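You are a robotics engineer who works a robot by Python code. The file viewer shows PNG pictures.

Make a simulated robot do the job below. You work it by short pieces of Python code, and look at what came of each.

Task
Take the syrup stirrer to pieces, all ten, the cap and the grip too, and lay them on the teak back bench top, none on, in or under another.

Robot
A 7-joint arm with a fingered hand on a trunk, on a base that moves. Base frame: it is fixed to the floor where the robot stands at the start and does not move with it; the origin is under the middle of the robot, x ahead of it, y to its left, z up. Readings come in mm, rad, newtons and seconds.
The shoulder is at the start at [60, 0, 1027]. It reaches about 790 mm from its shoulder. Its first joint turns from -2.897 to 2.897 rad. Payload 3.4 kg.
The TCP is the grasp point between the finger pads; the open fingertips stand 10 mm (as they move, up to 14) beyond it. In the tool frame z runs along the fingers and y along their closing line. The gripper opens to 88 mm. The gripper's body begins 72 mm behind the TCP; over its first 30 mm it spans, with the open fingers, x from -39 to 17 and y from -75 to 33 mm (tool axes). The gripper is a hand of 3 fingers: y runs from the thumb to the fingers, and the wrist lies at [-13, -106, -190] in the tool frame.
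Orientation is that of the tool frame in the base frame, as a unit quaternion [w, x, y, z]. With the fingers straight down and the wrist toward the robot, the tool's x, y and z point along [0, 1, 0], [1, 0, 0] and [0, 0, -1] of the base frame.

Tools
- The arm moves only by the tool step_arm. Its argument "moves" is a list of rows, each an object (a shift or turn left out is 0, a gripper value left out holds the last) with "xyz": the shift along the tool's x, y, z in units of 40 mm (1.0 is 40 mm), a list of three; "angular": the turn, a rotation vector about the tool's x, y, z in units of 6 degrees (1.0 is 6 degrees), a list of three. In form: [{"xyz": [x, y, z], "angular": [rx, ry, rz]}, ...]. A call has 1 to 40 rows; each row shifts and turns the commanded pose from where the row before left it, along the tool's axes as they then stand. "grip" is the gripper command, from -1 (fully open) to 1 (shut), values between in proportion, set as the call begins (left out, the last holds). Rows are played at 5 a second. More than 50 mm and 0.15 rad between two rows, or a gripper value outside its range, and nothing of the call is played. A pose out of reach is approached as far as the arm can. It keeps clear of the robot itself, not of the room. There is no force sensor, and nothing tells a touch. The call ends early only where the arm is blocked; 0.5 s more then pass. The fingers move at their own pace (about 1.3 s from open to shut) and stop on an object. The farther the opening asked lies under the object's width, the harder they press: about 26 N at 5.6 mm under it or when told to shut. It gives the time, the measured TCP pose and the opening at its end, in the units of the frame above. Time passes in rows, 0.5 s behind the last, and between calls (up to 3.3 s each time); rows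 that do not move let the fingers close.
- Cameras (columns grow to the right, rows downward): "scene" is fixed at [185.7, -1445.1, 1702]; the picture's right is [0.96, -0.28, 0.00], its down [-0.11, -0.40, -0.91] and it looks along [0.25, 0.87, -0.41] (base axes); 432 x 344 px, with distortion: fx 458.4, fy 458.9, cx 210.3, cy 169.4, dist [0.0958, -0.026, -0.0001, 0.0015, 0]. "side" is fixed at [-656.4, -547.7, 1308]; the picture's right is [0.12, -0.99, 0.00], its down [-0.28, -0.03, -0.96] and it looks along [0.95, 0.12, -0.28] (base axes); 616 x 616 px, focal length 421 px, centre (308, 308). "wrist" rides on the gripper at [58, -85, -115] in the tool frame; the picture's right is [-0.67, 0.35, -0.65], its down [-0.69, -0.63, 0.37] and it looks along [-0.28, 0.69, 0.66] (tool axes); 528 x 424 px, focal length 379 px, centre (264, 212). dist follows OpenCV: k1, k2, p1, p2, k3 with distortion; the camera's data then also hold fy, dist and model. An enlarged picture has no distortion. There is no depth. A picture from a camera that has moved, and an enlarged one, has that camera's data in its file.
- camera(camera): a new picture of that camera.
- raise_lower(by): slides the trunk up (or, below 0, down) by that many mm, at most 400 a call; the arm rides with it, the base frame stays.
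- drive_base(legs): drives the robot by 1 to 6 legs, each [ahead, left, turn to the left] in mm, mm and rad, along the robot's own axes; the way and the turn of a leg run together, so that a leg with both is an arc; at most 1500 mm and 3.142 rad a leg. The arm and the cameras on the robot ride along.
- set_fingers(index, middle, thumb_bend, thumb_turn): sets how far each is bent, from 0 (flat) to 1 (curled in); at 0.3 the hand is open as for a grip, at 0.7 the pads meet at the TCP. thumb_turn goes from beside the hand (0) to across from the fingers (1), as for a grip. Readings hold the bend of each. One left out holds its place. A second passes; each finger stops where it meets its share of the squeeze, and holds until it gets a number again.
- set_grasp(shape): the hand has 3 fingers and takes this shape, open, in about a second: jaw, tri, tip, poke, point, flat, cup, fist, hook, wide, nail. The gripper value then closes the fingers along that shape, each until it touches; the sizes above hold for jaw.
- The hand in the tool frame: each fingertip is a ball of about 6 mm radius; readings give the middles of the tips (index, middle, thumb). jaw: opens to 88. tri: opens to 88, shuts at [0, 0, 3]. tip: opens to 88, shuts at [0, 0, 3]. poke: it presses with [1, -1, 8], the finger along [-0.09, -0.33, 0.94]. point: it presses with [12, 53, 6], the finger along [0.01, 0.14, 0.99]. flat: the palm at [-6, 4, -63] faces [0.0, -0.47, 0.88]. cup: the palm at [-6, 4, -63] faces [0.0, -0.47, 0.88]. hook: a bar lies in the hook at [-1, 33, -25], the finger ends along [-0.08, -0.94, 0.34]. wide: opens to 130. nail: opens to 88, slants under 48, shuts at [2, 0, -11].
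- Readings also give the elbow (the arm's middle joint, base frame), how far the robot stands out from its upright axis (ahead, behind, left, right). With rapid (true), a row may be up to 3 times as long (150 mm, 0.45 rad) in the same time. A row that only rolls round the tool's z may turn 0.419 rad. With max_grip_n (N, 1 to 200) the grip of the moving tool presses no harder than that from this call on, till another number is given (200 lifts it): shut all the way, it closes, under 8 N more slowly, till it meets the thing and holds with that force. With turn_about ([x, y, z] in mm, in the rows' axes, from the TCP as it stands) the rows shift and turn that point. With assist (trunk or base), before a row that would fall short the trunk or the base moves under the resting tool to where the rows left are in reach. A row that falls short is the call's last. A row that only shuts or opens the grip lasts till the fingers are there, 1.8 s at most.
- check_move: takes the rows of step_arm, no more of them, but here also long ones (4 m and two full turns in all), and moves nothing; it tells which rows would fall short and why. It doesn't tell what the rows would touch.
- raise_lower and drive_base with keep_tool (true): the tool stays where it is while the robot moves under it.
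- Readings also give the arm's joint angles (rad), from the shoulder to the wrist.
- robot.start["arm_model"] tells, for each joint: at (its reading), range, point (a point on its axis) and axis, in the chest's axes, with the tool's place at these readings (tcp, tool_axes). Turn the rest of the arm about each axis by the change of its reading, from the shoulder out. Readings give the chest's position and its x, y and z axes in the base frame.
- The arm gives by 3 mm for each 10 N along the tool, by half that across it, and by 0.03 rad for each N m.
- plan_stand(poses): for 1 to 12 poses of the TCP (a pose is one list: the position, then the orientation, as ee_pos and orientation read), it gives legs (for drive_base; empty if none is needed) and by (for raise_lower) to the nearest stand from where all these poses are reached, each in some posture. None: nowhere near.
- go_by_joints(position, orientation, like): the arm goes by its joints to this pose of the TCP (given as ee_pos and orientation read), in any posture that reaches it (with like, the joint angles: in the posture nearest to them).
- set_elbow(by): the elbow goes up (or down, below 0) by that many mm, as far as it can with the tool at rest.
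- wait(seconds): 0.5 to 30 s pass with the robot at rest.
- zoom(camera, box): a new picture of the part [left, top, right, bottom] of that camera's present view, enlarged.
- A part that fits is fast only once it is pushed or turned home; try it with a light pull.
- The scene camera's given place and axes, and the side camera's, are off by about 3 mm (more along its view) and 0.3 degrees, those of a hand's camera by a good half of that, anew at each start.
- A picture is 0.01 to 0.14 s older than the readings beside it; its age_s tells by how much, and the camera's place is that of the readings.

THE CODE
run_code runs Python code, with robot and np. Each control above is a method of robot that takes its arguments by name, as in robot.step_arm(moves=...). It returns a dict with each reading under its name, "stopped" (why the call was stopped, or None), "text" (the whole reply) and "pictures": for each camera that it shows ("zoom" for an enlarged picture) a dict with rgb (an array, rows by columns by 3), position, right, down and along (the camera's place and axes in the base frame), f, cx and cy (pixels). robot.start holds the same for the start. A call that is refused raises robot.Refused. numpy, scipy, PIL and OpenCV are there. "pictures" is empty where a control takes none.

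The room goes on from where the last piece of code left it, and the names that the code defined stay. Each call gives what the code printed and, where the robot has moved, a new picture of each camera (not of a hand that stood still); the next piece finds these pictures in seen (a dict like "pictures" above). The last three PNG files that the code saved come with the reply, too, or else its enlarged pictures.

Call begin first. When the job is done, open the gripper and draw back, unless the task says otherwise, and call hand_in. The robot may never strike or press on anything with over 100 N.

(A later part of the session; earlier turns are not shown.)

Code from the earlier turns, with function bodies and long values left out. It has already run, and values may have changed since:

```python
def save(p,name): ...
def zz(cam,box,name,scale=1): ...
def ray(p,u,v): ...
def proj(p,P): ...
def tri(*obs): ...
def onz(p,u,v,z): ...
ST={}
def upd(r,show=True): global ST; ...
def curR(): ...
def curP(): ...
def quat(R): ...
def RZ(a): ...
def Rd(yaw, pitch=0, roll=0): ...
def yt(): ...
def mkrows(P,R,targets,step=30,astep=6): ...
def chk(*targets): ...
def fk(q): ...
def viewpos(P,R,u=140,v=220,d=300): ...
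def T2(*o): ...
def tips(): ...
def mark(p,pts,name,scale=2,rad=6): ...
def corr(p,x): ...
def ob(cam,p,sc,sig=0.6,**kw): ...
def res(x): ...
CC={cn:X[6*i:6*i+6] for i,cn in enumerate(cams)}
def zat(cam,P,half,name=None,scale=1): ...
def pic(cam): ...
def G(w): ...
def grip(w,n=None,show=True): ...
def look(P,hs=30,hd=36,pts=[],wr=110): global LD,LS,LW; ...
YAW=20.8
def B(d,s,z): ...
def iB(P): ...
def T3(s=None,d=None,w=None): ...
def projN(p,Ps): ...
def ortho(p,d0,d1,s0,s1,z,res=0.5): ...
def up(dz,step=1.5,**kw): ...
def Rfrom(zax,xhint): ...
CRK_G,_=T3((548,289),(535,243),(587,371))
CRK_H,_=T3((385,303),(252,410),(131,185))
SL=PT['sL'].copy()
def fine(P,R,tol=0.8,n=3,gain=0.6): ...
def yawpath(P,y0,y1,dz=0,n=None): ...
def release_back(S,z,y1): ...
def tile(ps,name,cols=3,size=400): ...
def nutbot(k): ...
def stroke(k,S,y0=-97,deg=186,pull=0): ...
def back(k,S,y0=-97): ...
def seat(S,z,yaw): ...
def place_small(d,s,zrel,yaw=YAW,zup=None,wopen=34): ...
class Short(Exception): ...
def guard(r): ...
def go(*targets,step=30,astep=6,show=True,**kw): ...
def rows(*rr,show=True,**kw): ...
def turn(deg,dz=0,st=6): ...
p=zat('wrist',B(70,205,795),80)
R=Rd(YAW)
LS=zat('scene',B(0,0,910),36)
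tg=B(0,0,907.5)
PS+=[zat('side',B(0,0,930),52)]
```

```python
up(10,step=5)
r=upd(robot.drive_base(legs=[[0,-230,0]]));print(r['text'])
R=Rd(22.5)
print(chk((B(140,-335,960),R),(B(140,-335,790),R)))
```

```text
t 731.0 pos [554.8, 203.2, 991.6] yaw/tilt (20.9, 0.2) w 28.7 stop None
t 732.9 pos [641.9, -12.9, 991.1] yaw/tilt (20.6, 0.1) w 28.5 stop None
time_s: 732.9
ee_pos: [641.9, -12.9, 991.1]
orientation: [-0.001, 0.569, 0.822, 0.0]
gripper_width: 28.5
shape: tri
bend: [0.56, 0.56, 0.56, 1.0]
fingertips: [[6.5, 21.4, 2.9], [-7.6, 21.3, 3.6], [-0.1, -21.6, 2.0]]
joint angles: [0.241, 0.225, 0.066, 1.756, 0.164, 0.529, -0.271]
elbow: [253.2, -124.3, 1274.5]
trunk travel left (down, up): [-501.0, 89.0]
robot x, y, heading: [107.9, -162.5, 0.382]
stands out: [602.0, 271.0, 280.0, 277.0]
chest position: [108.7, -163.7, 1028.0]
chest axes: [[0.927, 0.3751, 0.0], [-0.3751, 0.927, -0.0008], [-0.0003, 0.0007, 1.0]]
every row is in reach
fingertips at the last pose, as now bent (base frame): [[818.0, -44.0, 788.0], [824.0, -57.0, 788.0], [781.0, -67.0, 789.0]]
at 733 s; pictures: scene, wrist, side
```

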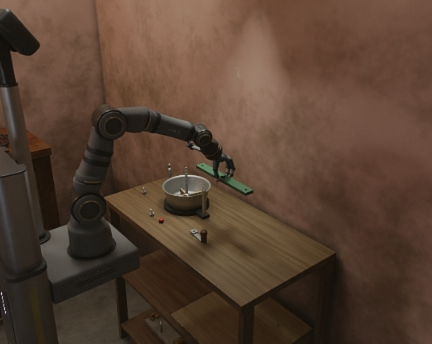

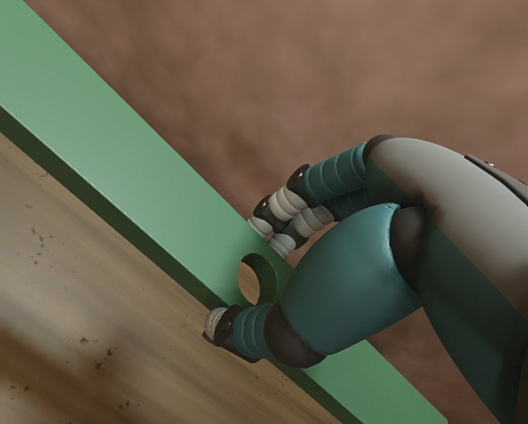

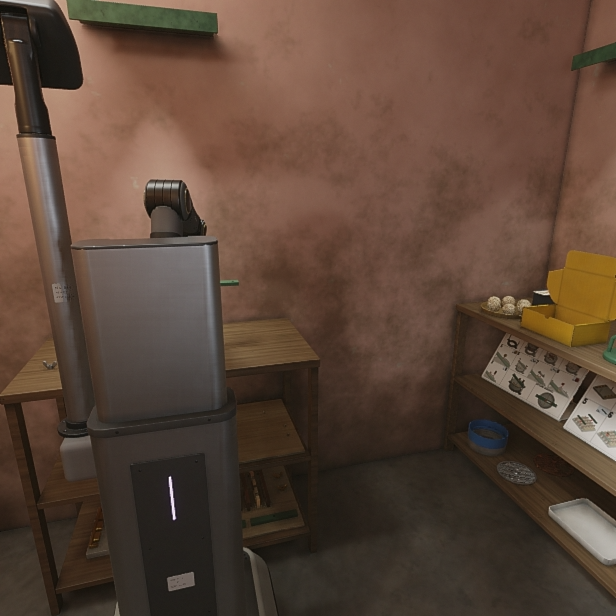

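```python
go((B(140,-335,960),R),(B(140,-335,815),R),step=20)
P=curP();Rr=curR()
pts=[P+Rr@np.array([x,y,z]) for x in (-143,143) for y in (-17.3,) for z in (-4.2,7.6)]
p=zat('scene',P,45);mark(p,pts,'a.png',2,rad=1)
```

```text
t 737.2 pos [801.9, -57.8, 815.3] yaw/tilt (22.2, 0.1) w 28.8 stop None
at 737 s; pictures: scene, wrist, side, a.png
```

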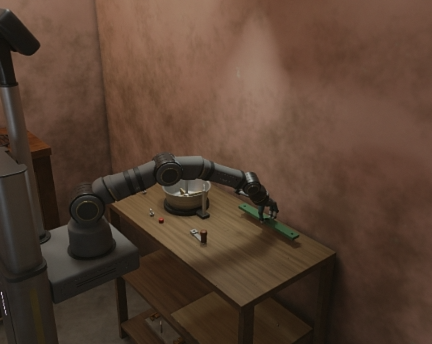

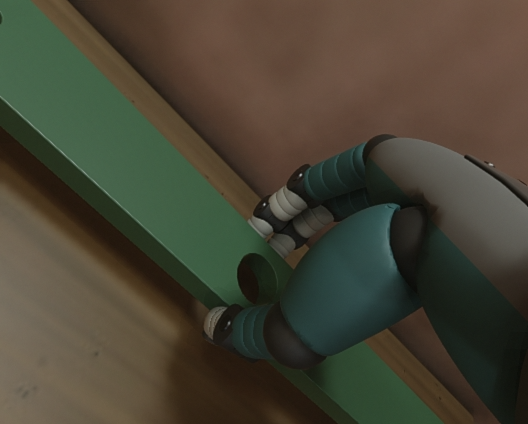

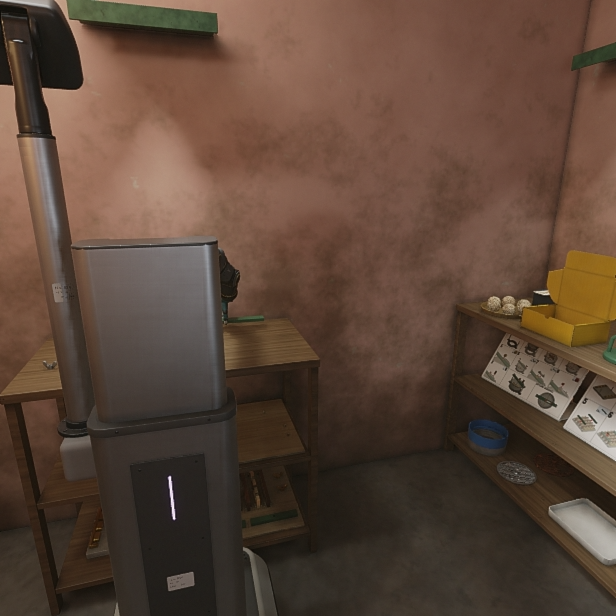

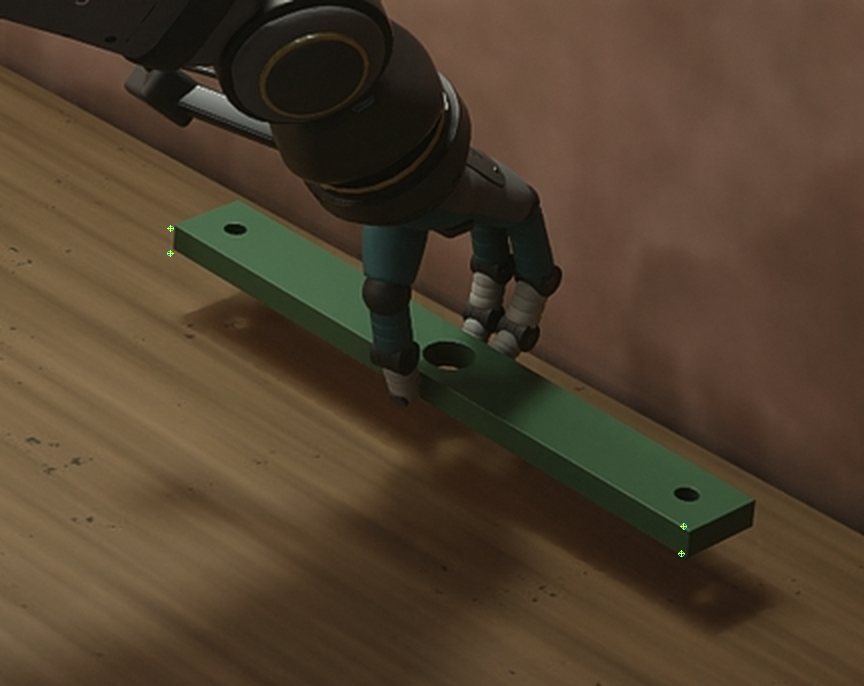

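```python
go((curP()*[1,1,0]+[0,0,794],None),step=6)
go((curP()*[1,1,0]+[0,0,789.5],None),step=1.5)
assert curP()[2]<791.5
grip(38,show=False);grip(52)
up(50,step=10)
PS=[zat('scene',B(140,-335,790),45)]
go((B(100,-300,1000),Rd(YAW)),(B(0,0,1000),Rd(YAW)))
LS=zat('scene',B(0,0,900),30);mark(LS,[],'b.png',2)
LW=zat('wrist',B(0,0,880),150);mark(LW,[],'c.png',1.6)
tile(PS,'a.png',1,700)
```

```text
t 738.4 pos [801.8, -57.9, 796.4] yaw/tilt (22.2, 0.1) w 28.8 stop None
t 739.7 pos [801.7, -57.4, 790.0] yaw/tilt (22.2, 0.1) w 28.8 stop None
t 742.2 pos [802.1, -56.9, 789.6] yaw/tilt (22.8, 0.2) w 54.0 stop None
tips [[6.2, 31.8, 3.4], [-7.6, 35.8, 2.9], [0.2, -33.0, 2.2]] bend [0.46, 0.43, 0.46, 1.0]
t 743.8 pos [799.9, -59.6, 838.4] yaw/tilt (22.8, 0.2) w 51.4 stop None
t 748.5 pos [555.1, 207.3, 1001.6] yaw/tilt (20.6, 0.3) w 51.4 stop None
at 748 s; pictures: scene, wrist, side, b.png, c.png, a.png
```

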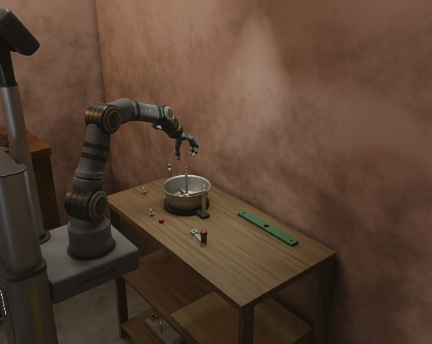

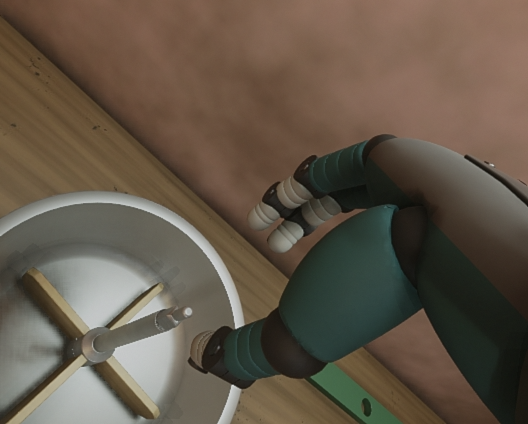

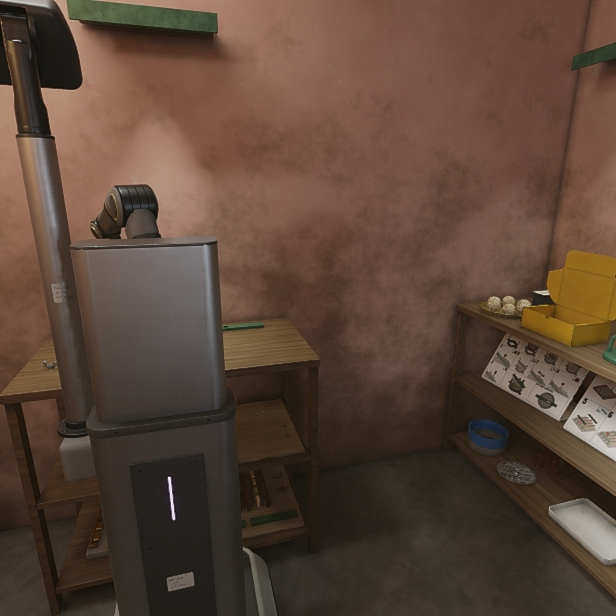

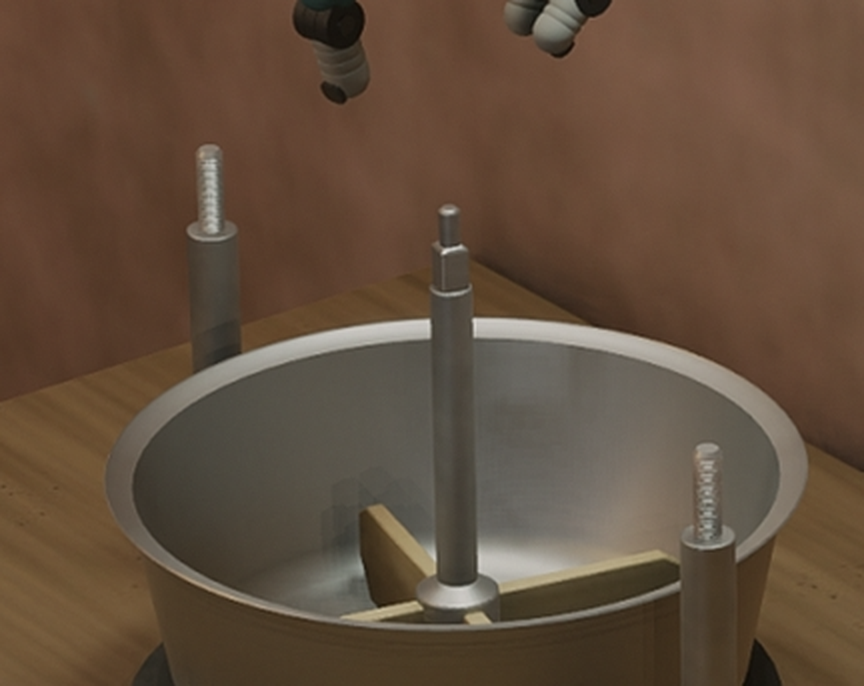

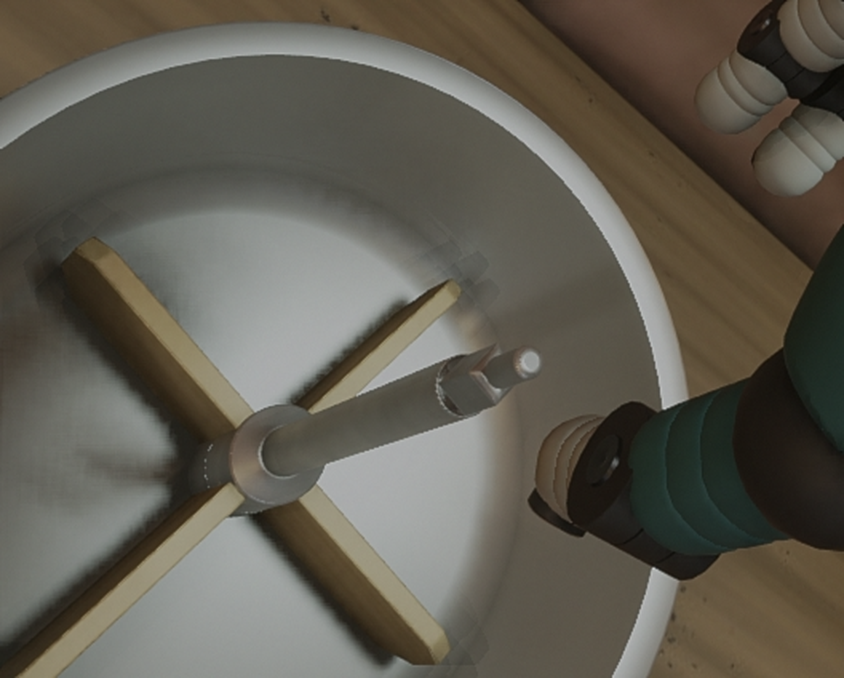

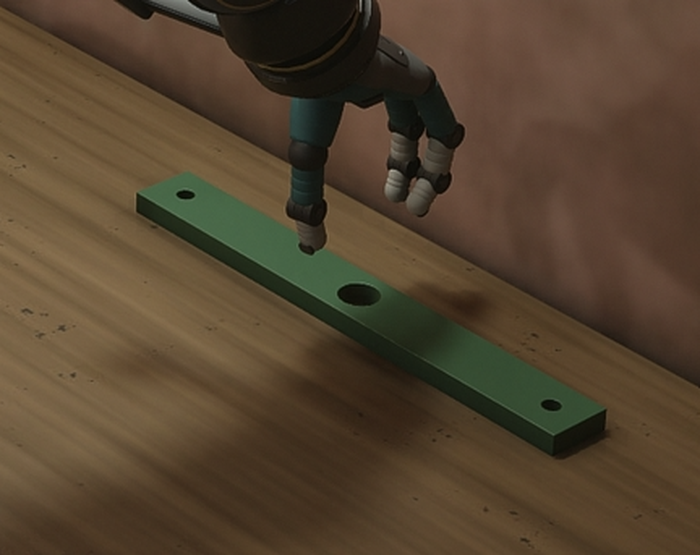

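```python
pn,e=T3((449,209),None,(530,361));print(pn,e)
hb,e=T3((458,581),None,(284,451));print(hb,e)
R=Rd(YAW);grip(36,show=False)
tg=np.array([*(0.7*pn[:2]+0.3*hb[:2]),914.])
go((tg+[0,0,45],R));go((tg,R),step=8);fine(tg,R,0.7,3)
grip(18);grip(0,12)
ZG=curP()[2]
up(12,step=2);PS=[zat('scene',B(0,0,890),30)]
print(ST['fingertips'])
up(100,step=10);PS+=[zat('scene',B(0,0,960),36)]
print(ST['fingertips'])
tile(PS,'a.png',2,700)
```

```text
[553.9 202.8 950.4] [0.3, 0.3]
[554.2 203.1 833.1] [0.1, 0.1]
t 751.2 pos [553.4, 204.0, 957.8] yaw/tilt (20.6, 0.3) w 36.4 stop None
t 753.0 pos [554.4, 200.2, 913.6] yaw/tilt (20.6, 0.2) w 36.4 stop None
fine [554.7 203.6 915.5] [0.71 0.71 1.5 ] (20.9, 0.2)
t 756.4 pos [554.6, 203.7, 915.7] yaw/tilt (20.9, 0.2) w 17.3 stop None
tips [[7.1, 15.5, 3.3], [-8.1, 14.7, 2.7], [0.6, -15.5, 2.2]] bend [0.62, 0.62, 0.62, 1.0]
t 757.7 pos [554.6, 203.7, 915.3] yaw/tilt (20.9, 0.3) w 6.1 stop None
tips [[8.0, 6.9, 3.3], [-6.9, 8.7, 2.9], [0.3, -8.9, 1.8]] bend [0.68, 0.68, 0.67, 1.0]
t 759.3 pos [555.1, 203.5, 925.8] yaw/tilt (20.8, 0.3) w 6.2 stop None
[[7.0, 8.3, 3.7], [-7.9, 8.0, 2.7], [-0.2, -8.1, 2.5]]
t 761.8 pos [553.4, 202.6, 1027.5] yaw/tilt (20.8, 0.3) w 6.7 stop None
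[[7.4, 6.5, 2.7], [-7.9, 8.0, 2.7], [-0.2, -8.1, 2.5]]
at 762 s; pictures: scene, wrist, side, a.png
```

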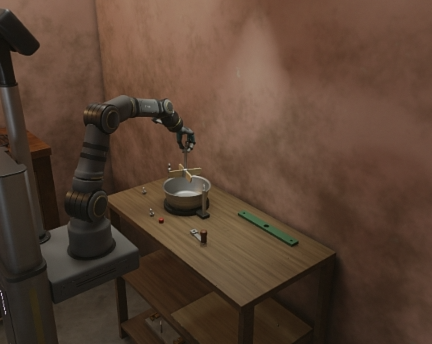

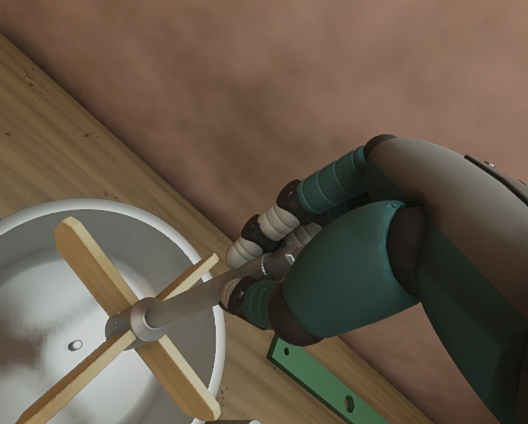

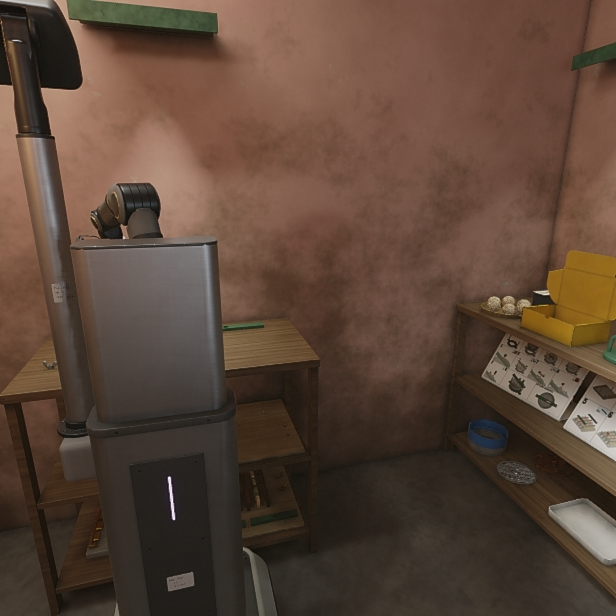

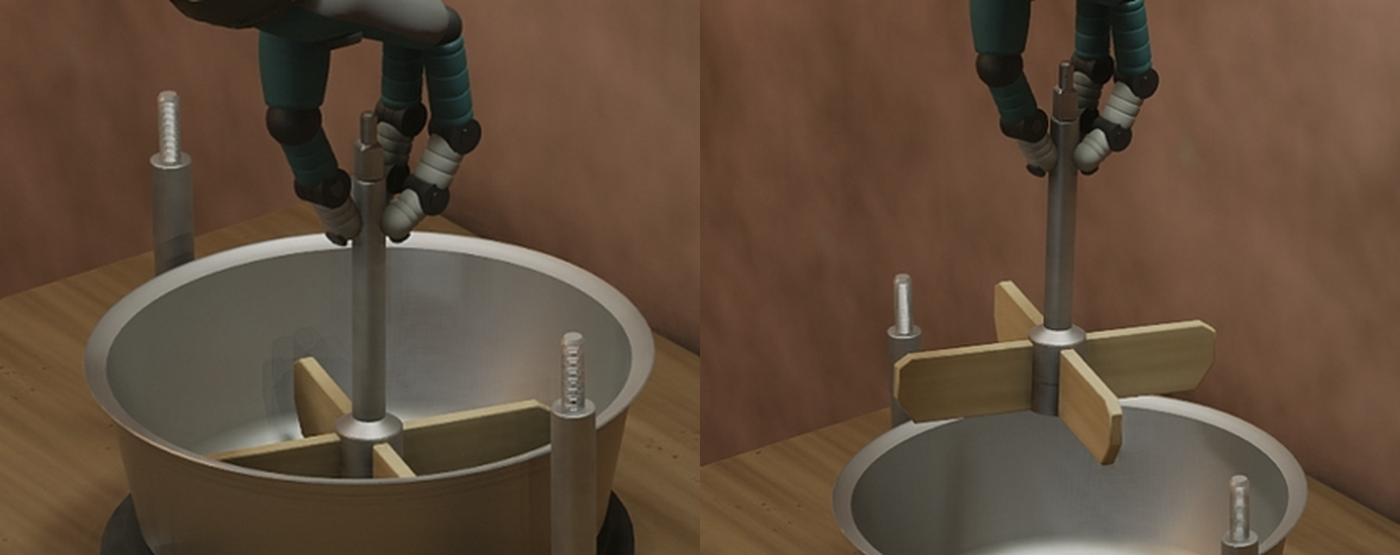

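```python
up(40,step=10)
go((B(20,-250,1065),R),(B(20,-250,925),R),step=18)
P=curP()
LS=zat('scene',P-[0,0,80],30);mark(LS,[P-[0,0,k] for k in (80,100,110,120)]+[P*[1,1,0]+[0,0,779]],'a.png',2,rad=1)
LW=zat('wrist',P-[0,0,100],150);mark(LW,[P-[0,0,k] for k in (80,100,110,120)],'b.png',1.6,rad=1)
print(ST['fingertips'])
```

```text
t 763.1 pos [553.6, 203.0, 1065.7] yaw/tilt (20.8, 0.4) w 4.9 stop None
t 768.1 pos [662.7, -21.8, 927.4] yaw/tilt (20.8, 0.3) w 4.9 stop None
[[8.5, 6.0, 3.6], [-7.9, 6.9, 2.8], [0.8, -7.2, 2.2]]
at 768 s; pictures: scene, wrist, side, a.png, b.png
```

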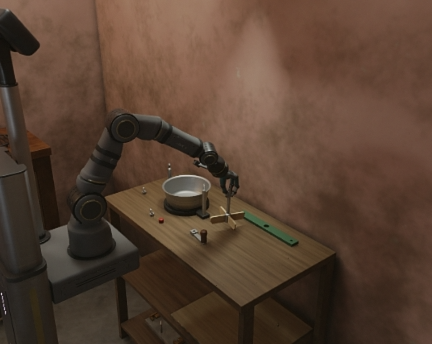

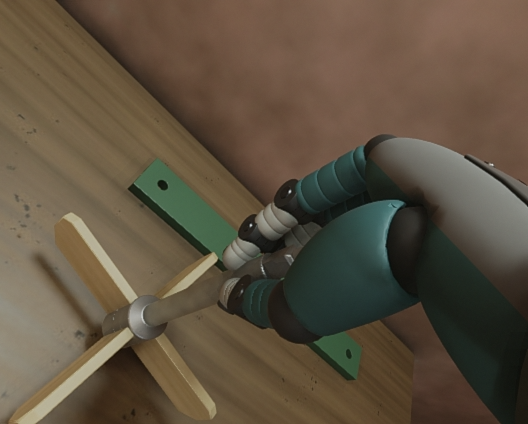

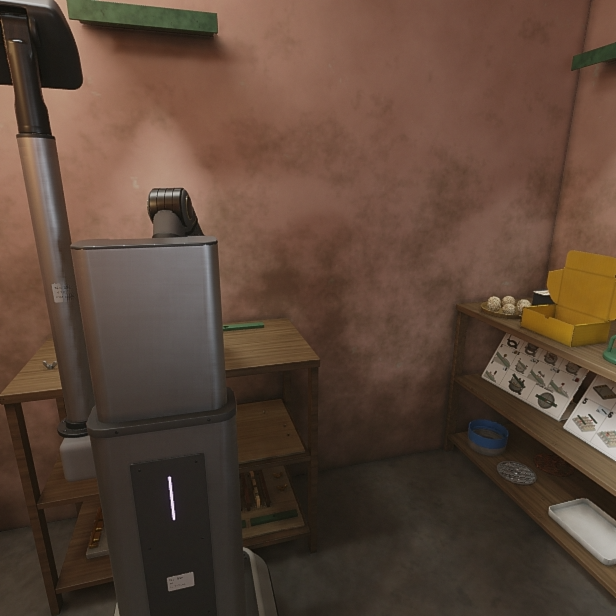

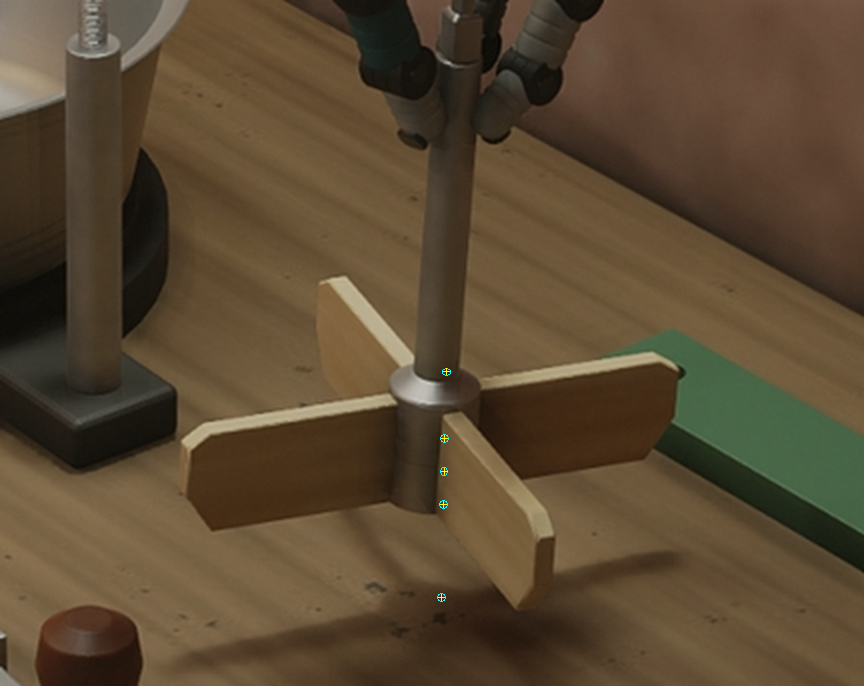

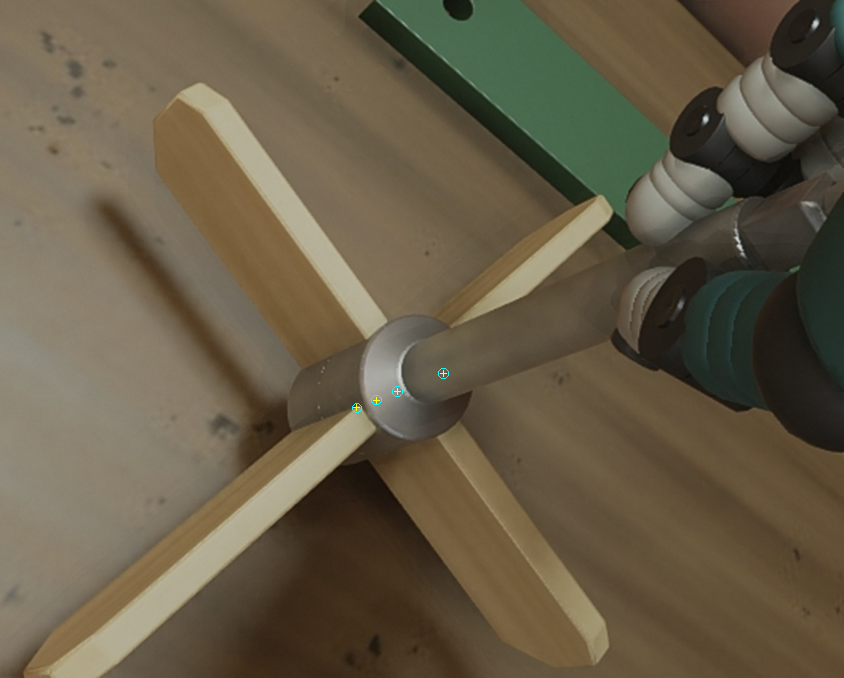

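```python
go((curP()*[1,1,0]+[0,0,901],None),step=6)
go((curP()*[1,1,0]+[0,0,895.5],None),step=1.5)
assert curP()[2]<898
PS=[zat('scene',B(20,-250,850),30)]
grip(14,show=False);grip(24,show=False);grip(44)
up(65,step=10)
PS+=[zat('scene',B(20,-250,850),36)]
tile(PS,'a.png',2,700)
```

```text
t 770.2 pos [660.5, -23.4, 901.5] yaw/tilt (20.8, 0.4) w 5.0 stop None
t 771.4 pos [660.7, -21.0, 895.1] yaw/tilt (20.8, 0.2) w 5.1 stop None
t 774.3 pos [661.4, -21.9, 895.6] yaw/tilt (20.8, 0.2) w 43.6 stop None
tips [[7.5, 28.5, 3.1], [-6.8, 27.6, 2.8], [-0.6, -28.8, 1.9]] bend [0.5, 0.5, 0.5, 1.0]
t 776.1 pos [659.7, -21.6, 959.5] yaw/tilt (20.7, 0.3) w 43.7 stop None
at 776 s; pictures: scene, wrist, side, a.png
```

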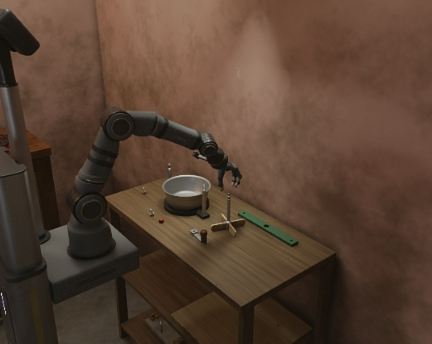

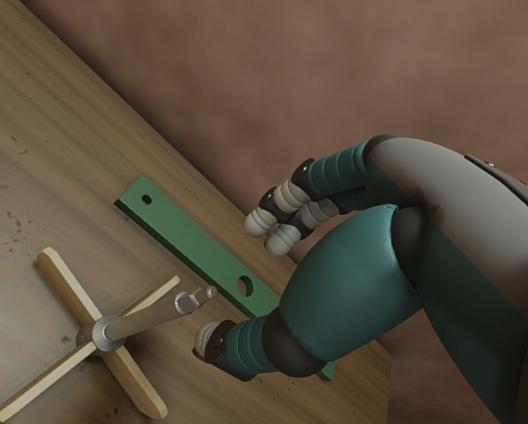

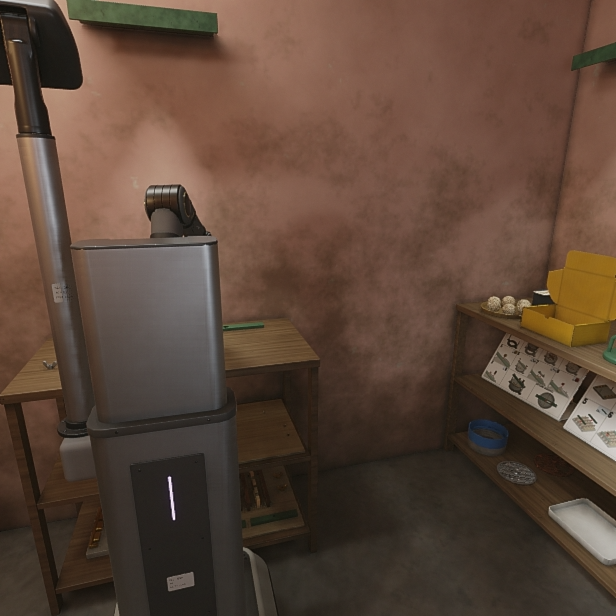

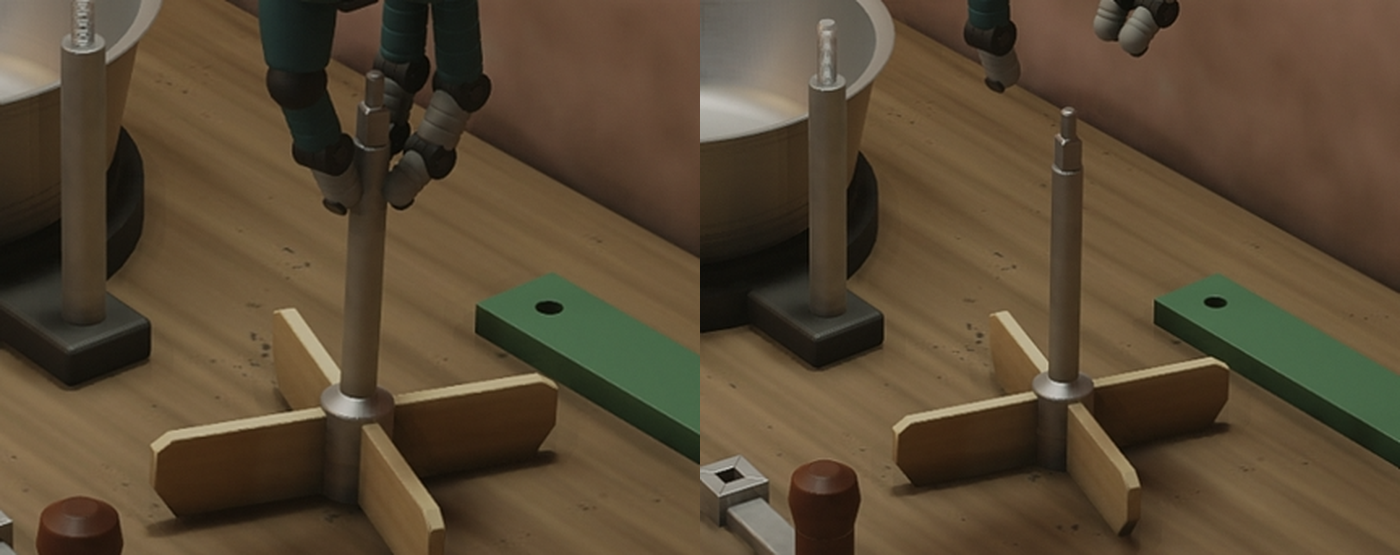

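```python
R=Rd(15)
tg=np.array([CRK_G[0]-0.3,CRK_G[1]+1.0,812.])
print(chk((tg*[1,1,0]+[0,0,960],R),(tg+[0,0,70],R),(tg,R)))
go((tg*[1,1,0]+[0,0,960],R),(tg+[0,0,55],R),step=20)
LS=zat('scene',tg,20);mark(LS,[CRK_G,CRK_H],'a.png',2,rad=1)
LW=zat('wrist',(CRK_G+CRK_H)/2,130);mark(LW,[CRK_G,CRK_H],'b.png',1.6,rad=1)
```

```text
every row is in reach
fingertips at the last pose, as now bent (base frame): [[574.0, -77.0, 809.0], [577.0, -91.0, 809.0], [520.0, -99.0, 809.0]]
t 779.2 pos [548.5, -91.9, 866.4] yaw/tilt (15.1, 0.4) w 43.8 stop None
at 779 s; pictures: scene, wrist, side, a.png, b.png
```

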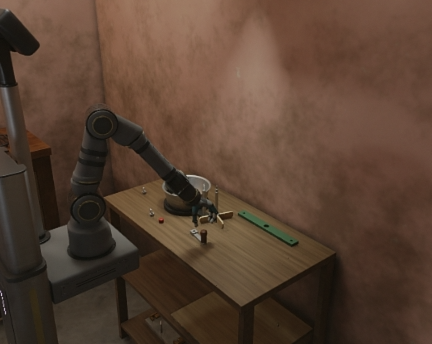

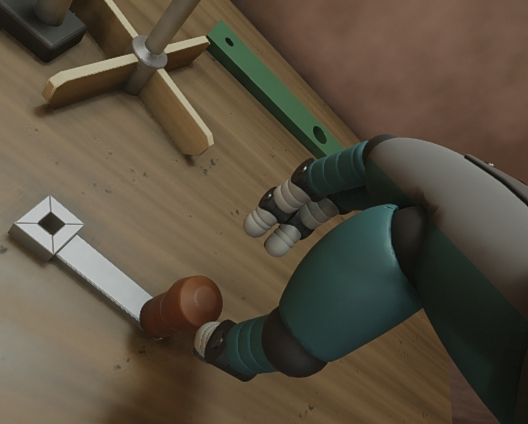

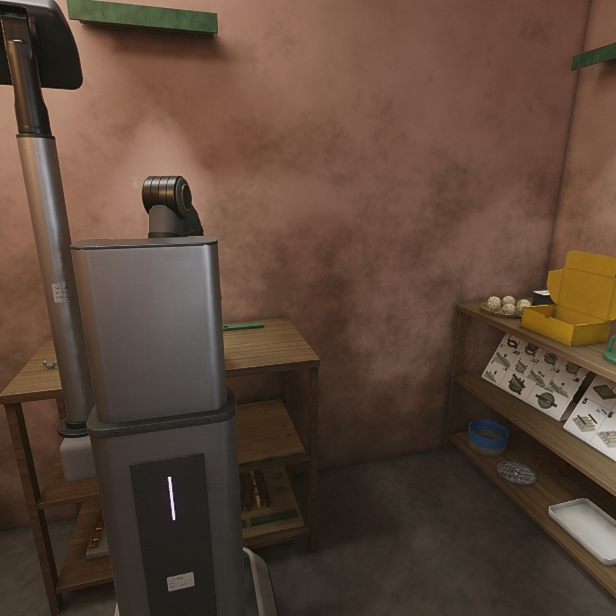

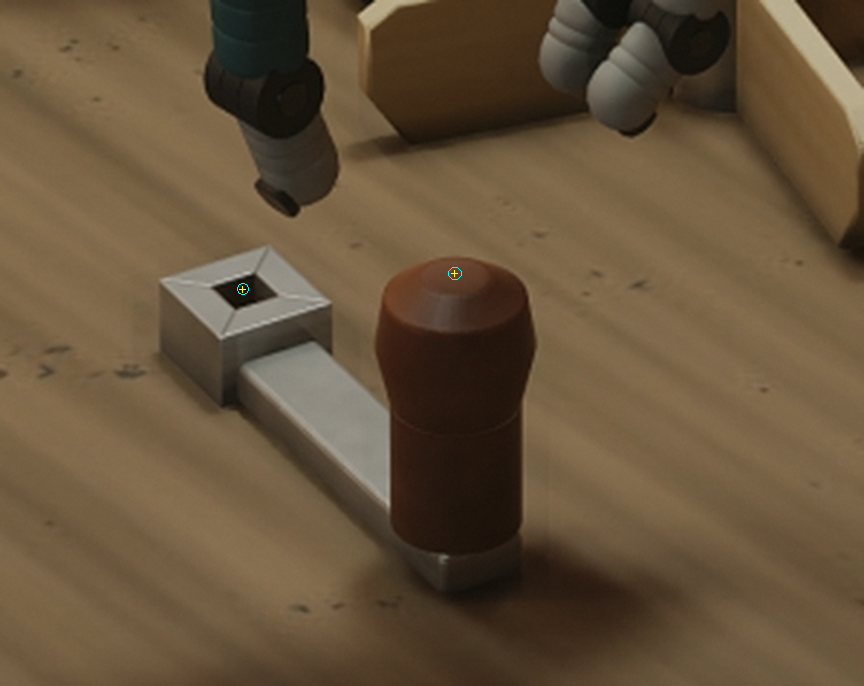

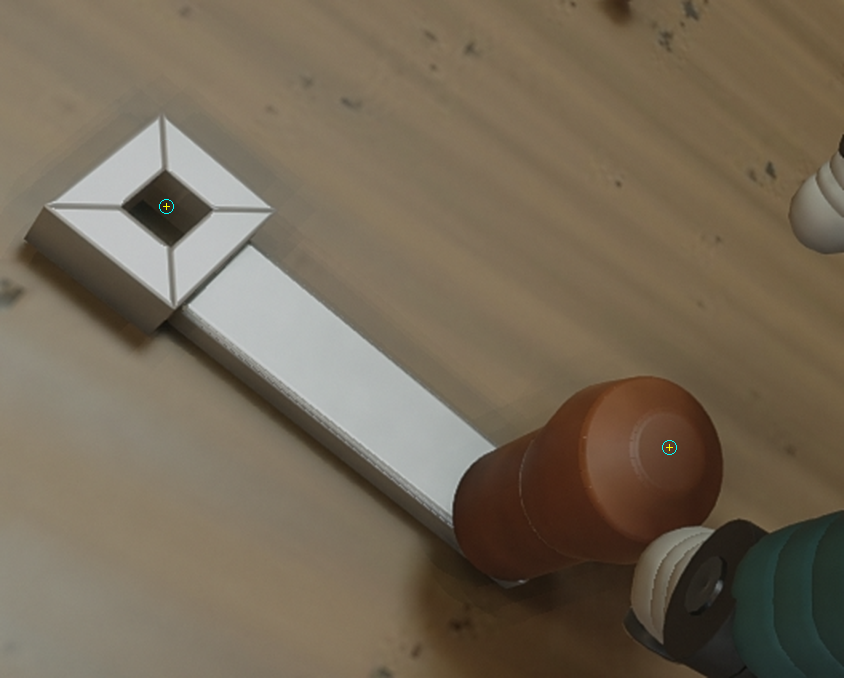

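```python
cs=[onz(LW,u/1.6,v/1.6,792.5) for u,v in ((164,169),(213,210),(172,248),(122,208))]
print('hole sides',[round(float(np.linalg.norm(cs[i]-cs[i-1])),1) for i in range(4)])
go((tg,R),step=8);fine(tg,R,0.8,3)
grip(28);grip(0,12)
up(20,step=5)
go((curP()*[1,1,0]+[0,0,1000],None),step=20)
print(ST['fingertips'])
go((B(-60,-200,1000),Rd(YAW)))
r=upd(robot.drive_base(legs=[[0,265,0]]));print(r['text'])
```

```text
hole sides [8.7, 9.1, 8.5, 8.8]
t 781.1 pos [545.1, -90.5, 813.3] yaw/tilt (14.7, 0.1) w 43.8 stop None
fine [546.6 -90.9 811.9] [-0.3  0.4 -0.1] (15.3, 0.0)
t 783.1 pos [546.6, -90.8, 811.9] yaw/tilt (15.3, 0.0) w 27.5 stop None
tips [[7.6, 17.8, 2.9], [-6.7, 19.3, 3.0], [0.5, -17.4, 1.8]] bend [0.59, 0.59, 0.58, 1.0]
t 784.3 pos [546.5, -90.8, 811.7] yaw/tilt (15.4, 0.2) w 14.4 stop None
tips [[7.4, 11.4, 3.4], [-7.8, 14.1, 3.6], [-0.5, -14.1, 1.7]] bend [0.64, 0.63, 0.63, 1.0]
t 785.6 pos [546.3, -90.6, 832.3] yaw/tilt (15.4, 0.3) w 13.0 stop None
t 788.4 pos [547.6, -92.9, 999.1] yaw/tilt (15.1, 0.2) w 13.2 stop None
[[8.4, 12.0, 4.0], [-7.0, 12.8, 2.9], [1.4, -14.0, 1.5]]
t 789.9 pos [568.7, -2.6, 998.9] yaw/tilt (20.9, 0.3) w 13.2 stop None
t 792.0 pos [469.9, 242.1, 999.8] yaw/tilt (20.8, 0.1) w 12.5 stop None
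time_s: 792.0
ee_pos: [469.9, 242.1, 999.8]
orientation: [0.001, 0.568, 0.823, 0.0]
gripper_width: 12.5
shape: tri
bend: [0.64, 0.63, 0.63, 1.0]
fingertips: [[8.4, 12.0, 4.0], [-7.0, 12.8, 2.9], [0.6, -14.1, 2.9]]
joint angles: [0.133, -0.031, 0.028, 2.039, 0.108, 0.49, -0.162]
elbow: [88.4, 111.8, 1287.7]
trunk travel left (down, up): [-501.0, 89.0]
robot x, y, heading: [7.3, 78.6, 0.378]
stands out: [532.0, 271.0, 281.0, 274.0]
chest position: [10.5, 81.6, 1026.8]
chest axes: [[0.9286, 0.371, 0.0004], [-0.371, 0.9286, -0.0006], [-0.0006, 0.0004, 1.0]]
at 792 s; pictures: scene, wrist, side
```

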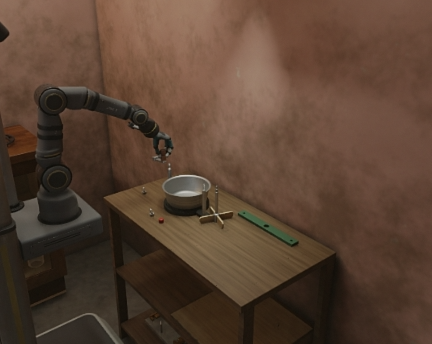

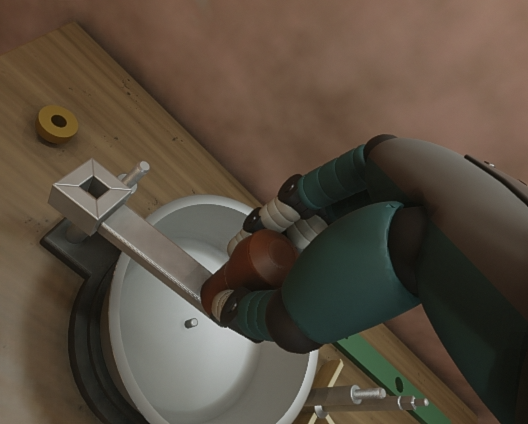

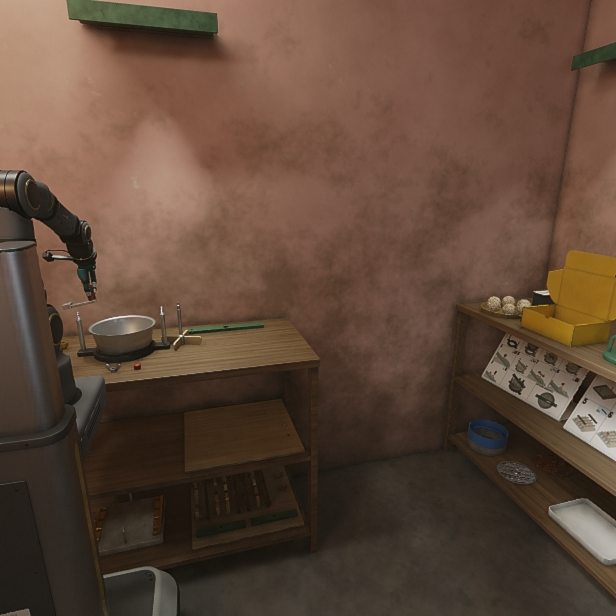

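```python
R=Rd(YAW,0,10)
print(R)
go((B(0,52,982),R),step=15,astep=3)
HB=SL+[0,0,20]
look(HB,hs=14,hd=16,wr=60)
```

```text
[[-0.35  0.93 -0.06]
 [ 0.92  0.36  0.16]
 [ 0.17  0.   -0.98]]
t 794.0 pos [534.3, 252.0, 980.1] yaw/tilt (20.8, 9.9) w 12.5 stop None
at 794 s; pictures: scene, wrist, side, a.png, b.png, c.png
```

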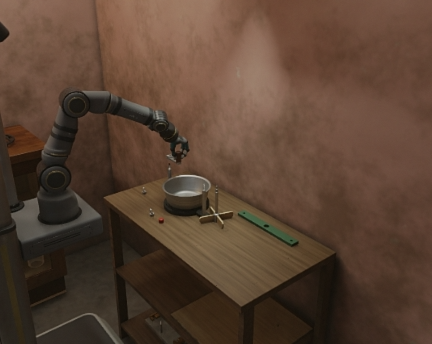

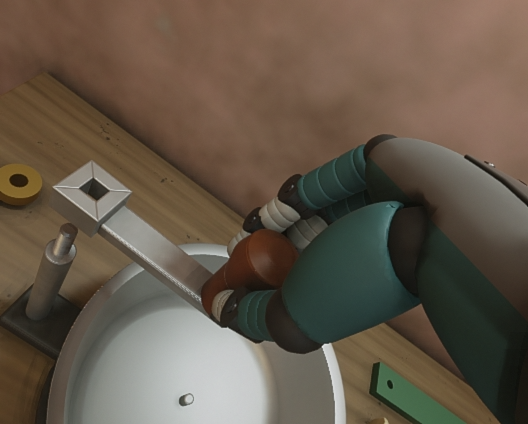

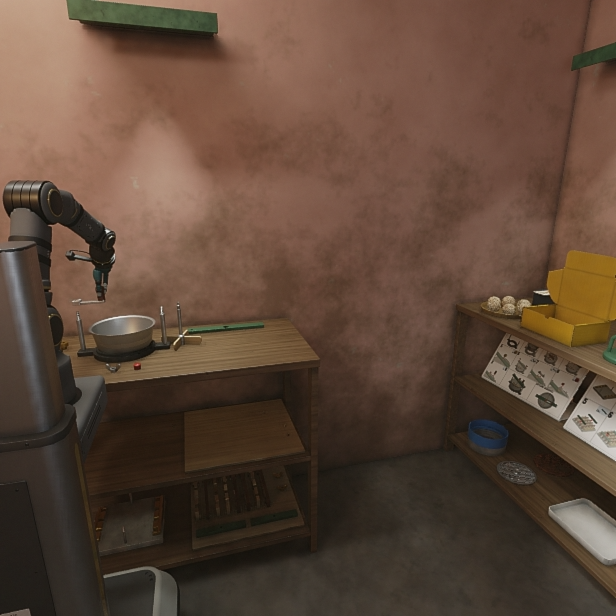

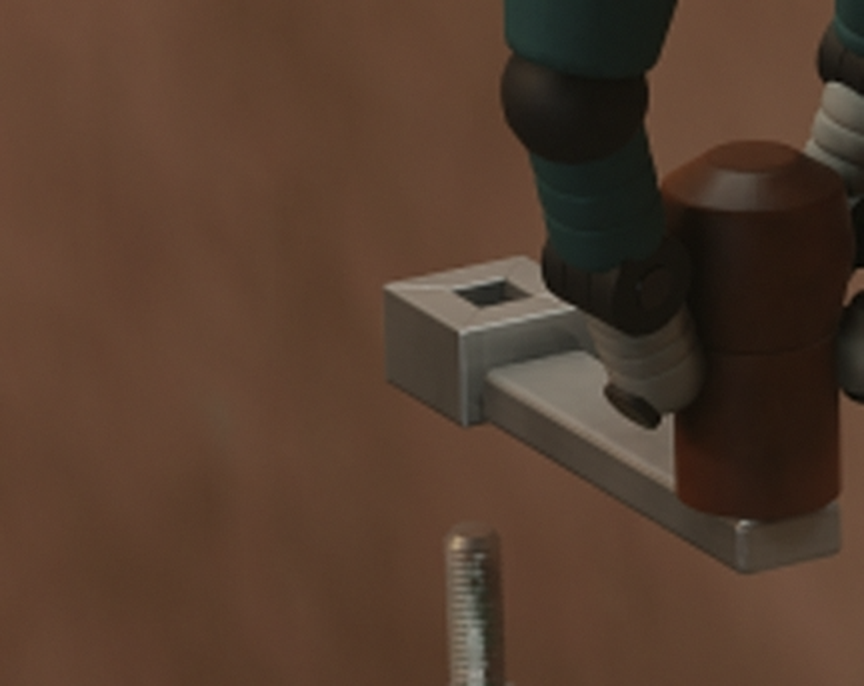

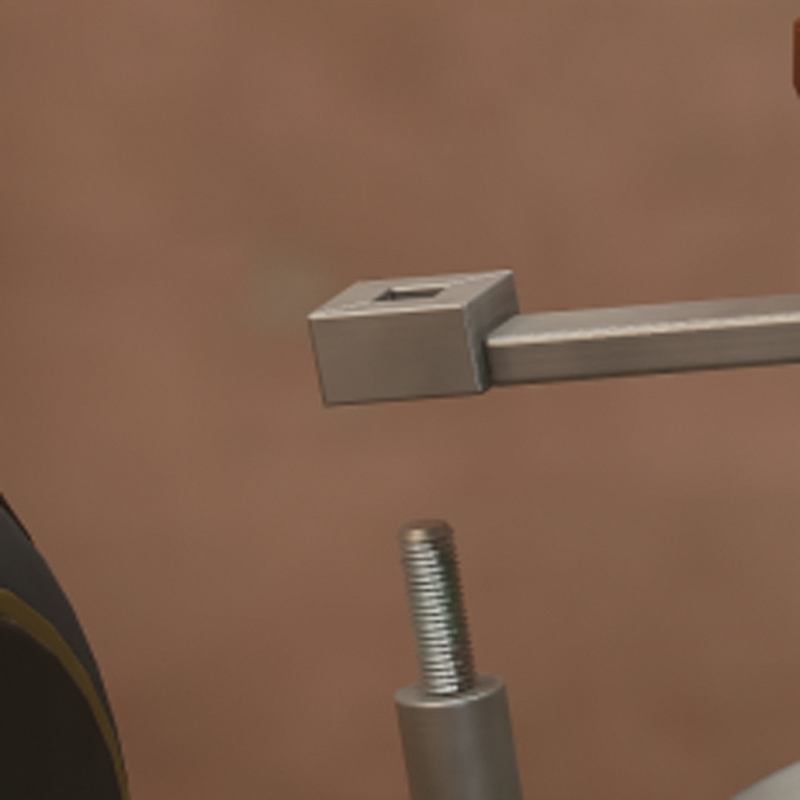

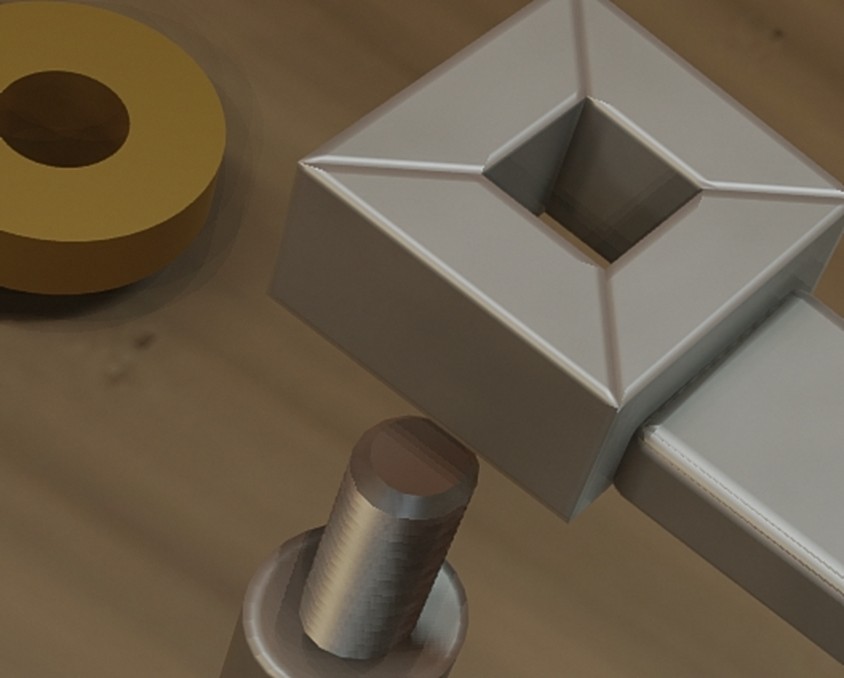

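```python
o=dict(stud=((472,528),(427,525),(417,455)),hole=((493,293),(410,294),(595,180)),nl_top=((384,287),(308,319),(302,162)),nr_top=((462,334),(466,306),(618,405)),nl_bot=((386,380),(325,406),(270,294)),nr_bot=((466,426),(481,393),(568,521)),fl_top=((526,256),(357,282),None),fr_top=(None,(513,270),(850,194)))
M={}
for k in o:
    M[k],e=T3(*o[k]);print(k,M[k],iB(M[k]),e)
dn=((M['nl_bot']-M['nl_top'])+(M['nr_bot']-M['nr_top']))/2;print(dn)
print('end bottom',[iB(onz(LS,743/2,574/2,z)) for z in (944,946,948,950)])
print(ST['fingertips'])
```

```text
stud [508.3 321.2 924.4] [ -0.  125.  924.4] [0.2, 0.2, 0.2]
hole [512.3 320.5 959.3] [  3.5 122.9 959.3] [0.2, 0.5, 0.6]
nl_top [498.6 327.6 958.9] [ -6.8 134.4 958.9] [0.3, 0.3, 0.5]
nr_top [505.2 306.6 959.8] [ -8.1 112.4 959.8] [0.2, 0.4, 0.5]
nl_bot [498.1 326.7 945.6] [ -7.6 133.7 945.6] [0.2, 0.3, 0.4]
nr_bot [504.9 305.9 946.4] [ -8.6 111.9 946.4] [0.2, 0.6, 0.5]
fl_top [519.6 334.8 958.5] [ 15.4 133.7 958.5] [0.1, 0.1]
fr_top [526.2 313.5 959.5] [ 14.  111.4 959.5] [0.3, 0.3]
[ -0.4   -0.8  -13.35]
end bottom [array([ -2.4,  52.2, 944. ]), array([ -5. ,  48.3, 946. ]), array([ -7.4,  44.4, 948. ]), array([ -9.8,  40.6, 950. ])]
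[[8.4, 12.0, 4.0], [-7.0, 12.8, 2.9], [0.6, -14.1, 2.9]]
at 794 s; pictures: none, as the robot has not moved
```

```python
hubT=curR().T@(B(3.1,122.3,945.9)-curP());print(hubT)
R=Rd(YAW,0,12.5)
tg=B(0,125,927.5)-R@hubT
go((tg,R),step=6,astep=2);fine(tg,R,0.5,3)
look(SL+[0,0,8],hs=10,hd=12,wr=60)
```

```text
[64.35  3.25 45.92]
t 795.2 pos [530.4, 252.5, 960.7] yaw/tilt (20.7, 12.5) w 12.5 stop None
fine [531.  252.3 957.7] [-0.11  0.22 -0.7 ] (20.7, 12.6)
at 797 s; pictures: scene, wrist, side, a.png, b.png, c.png
```

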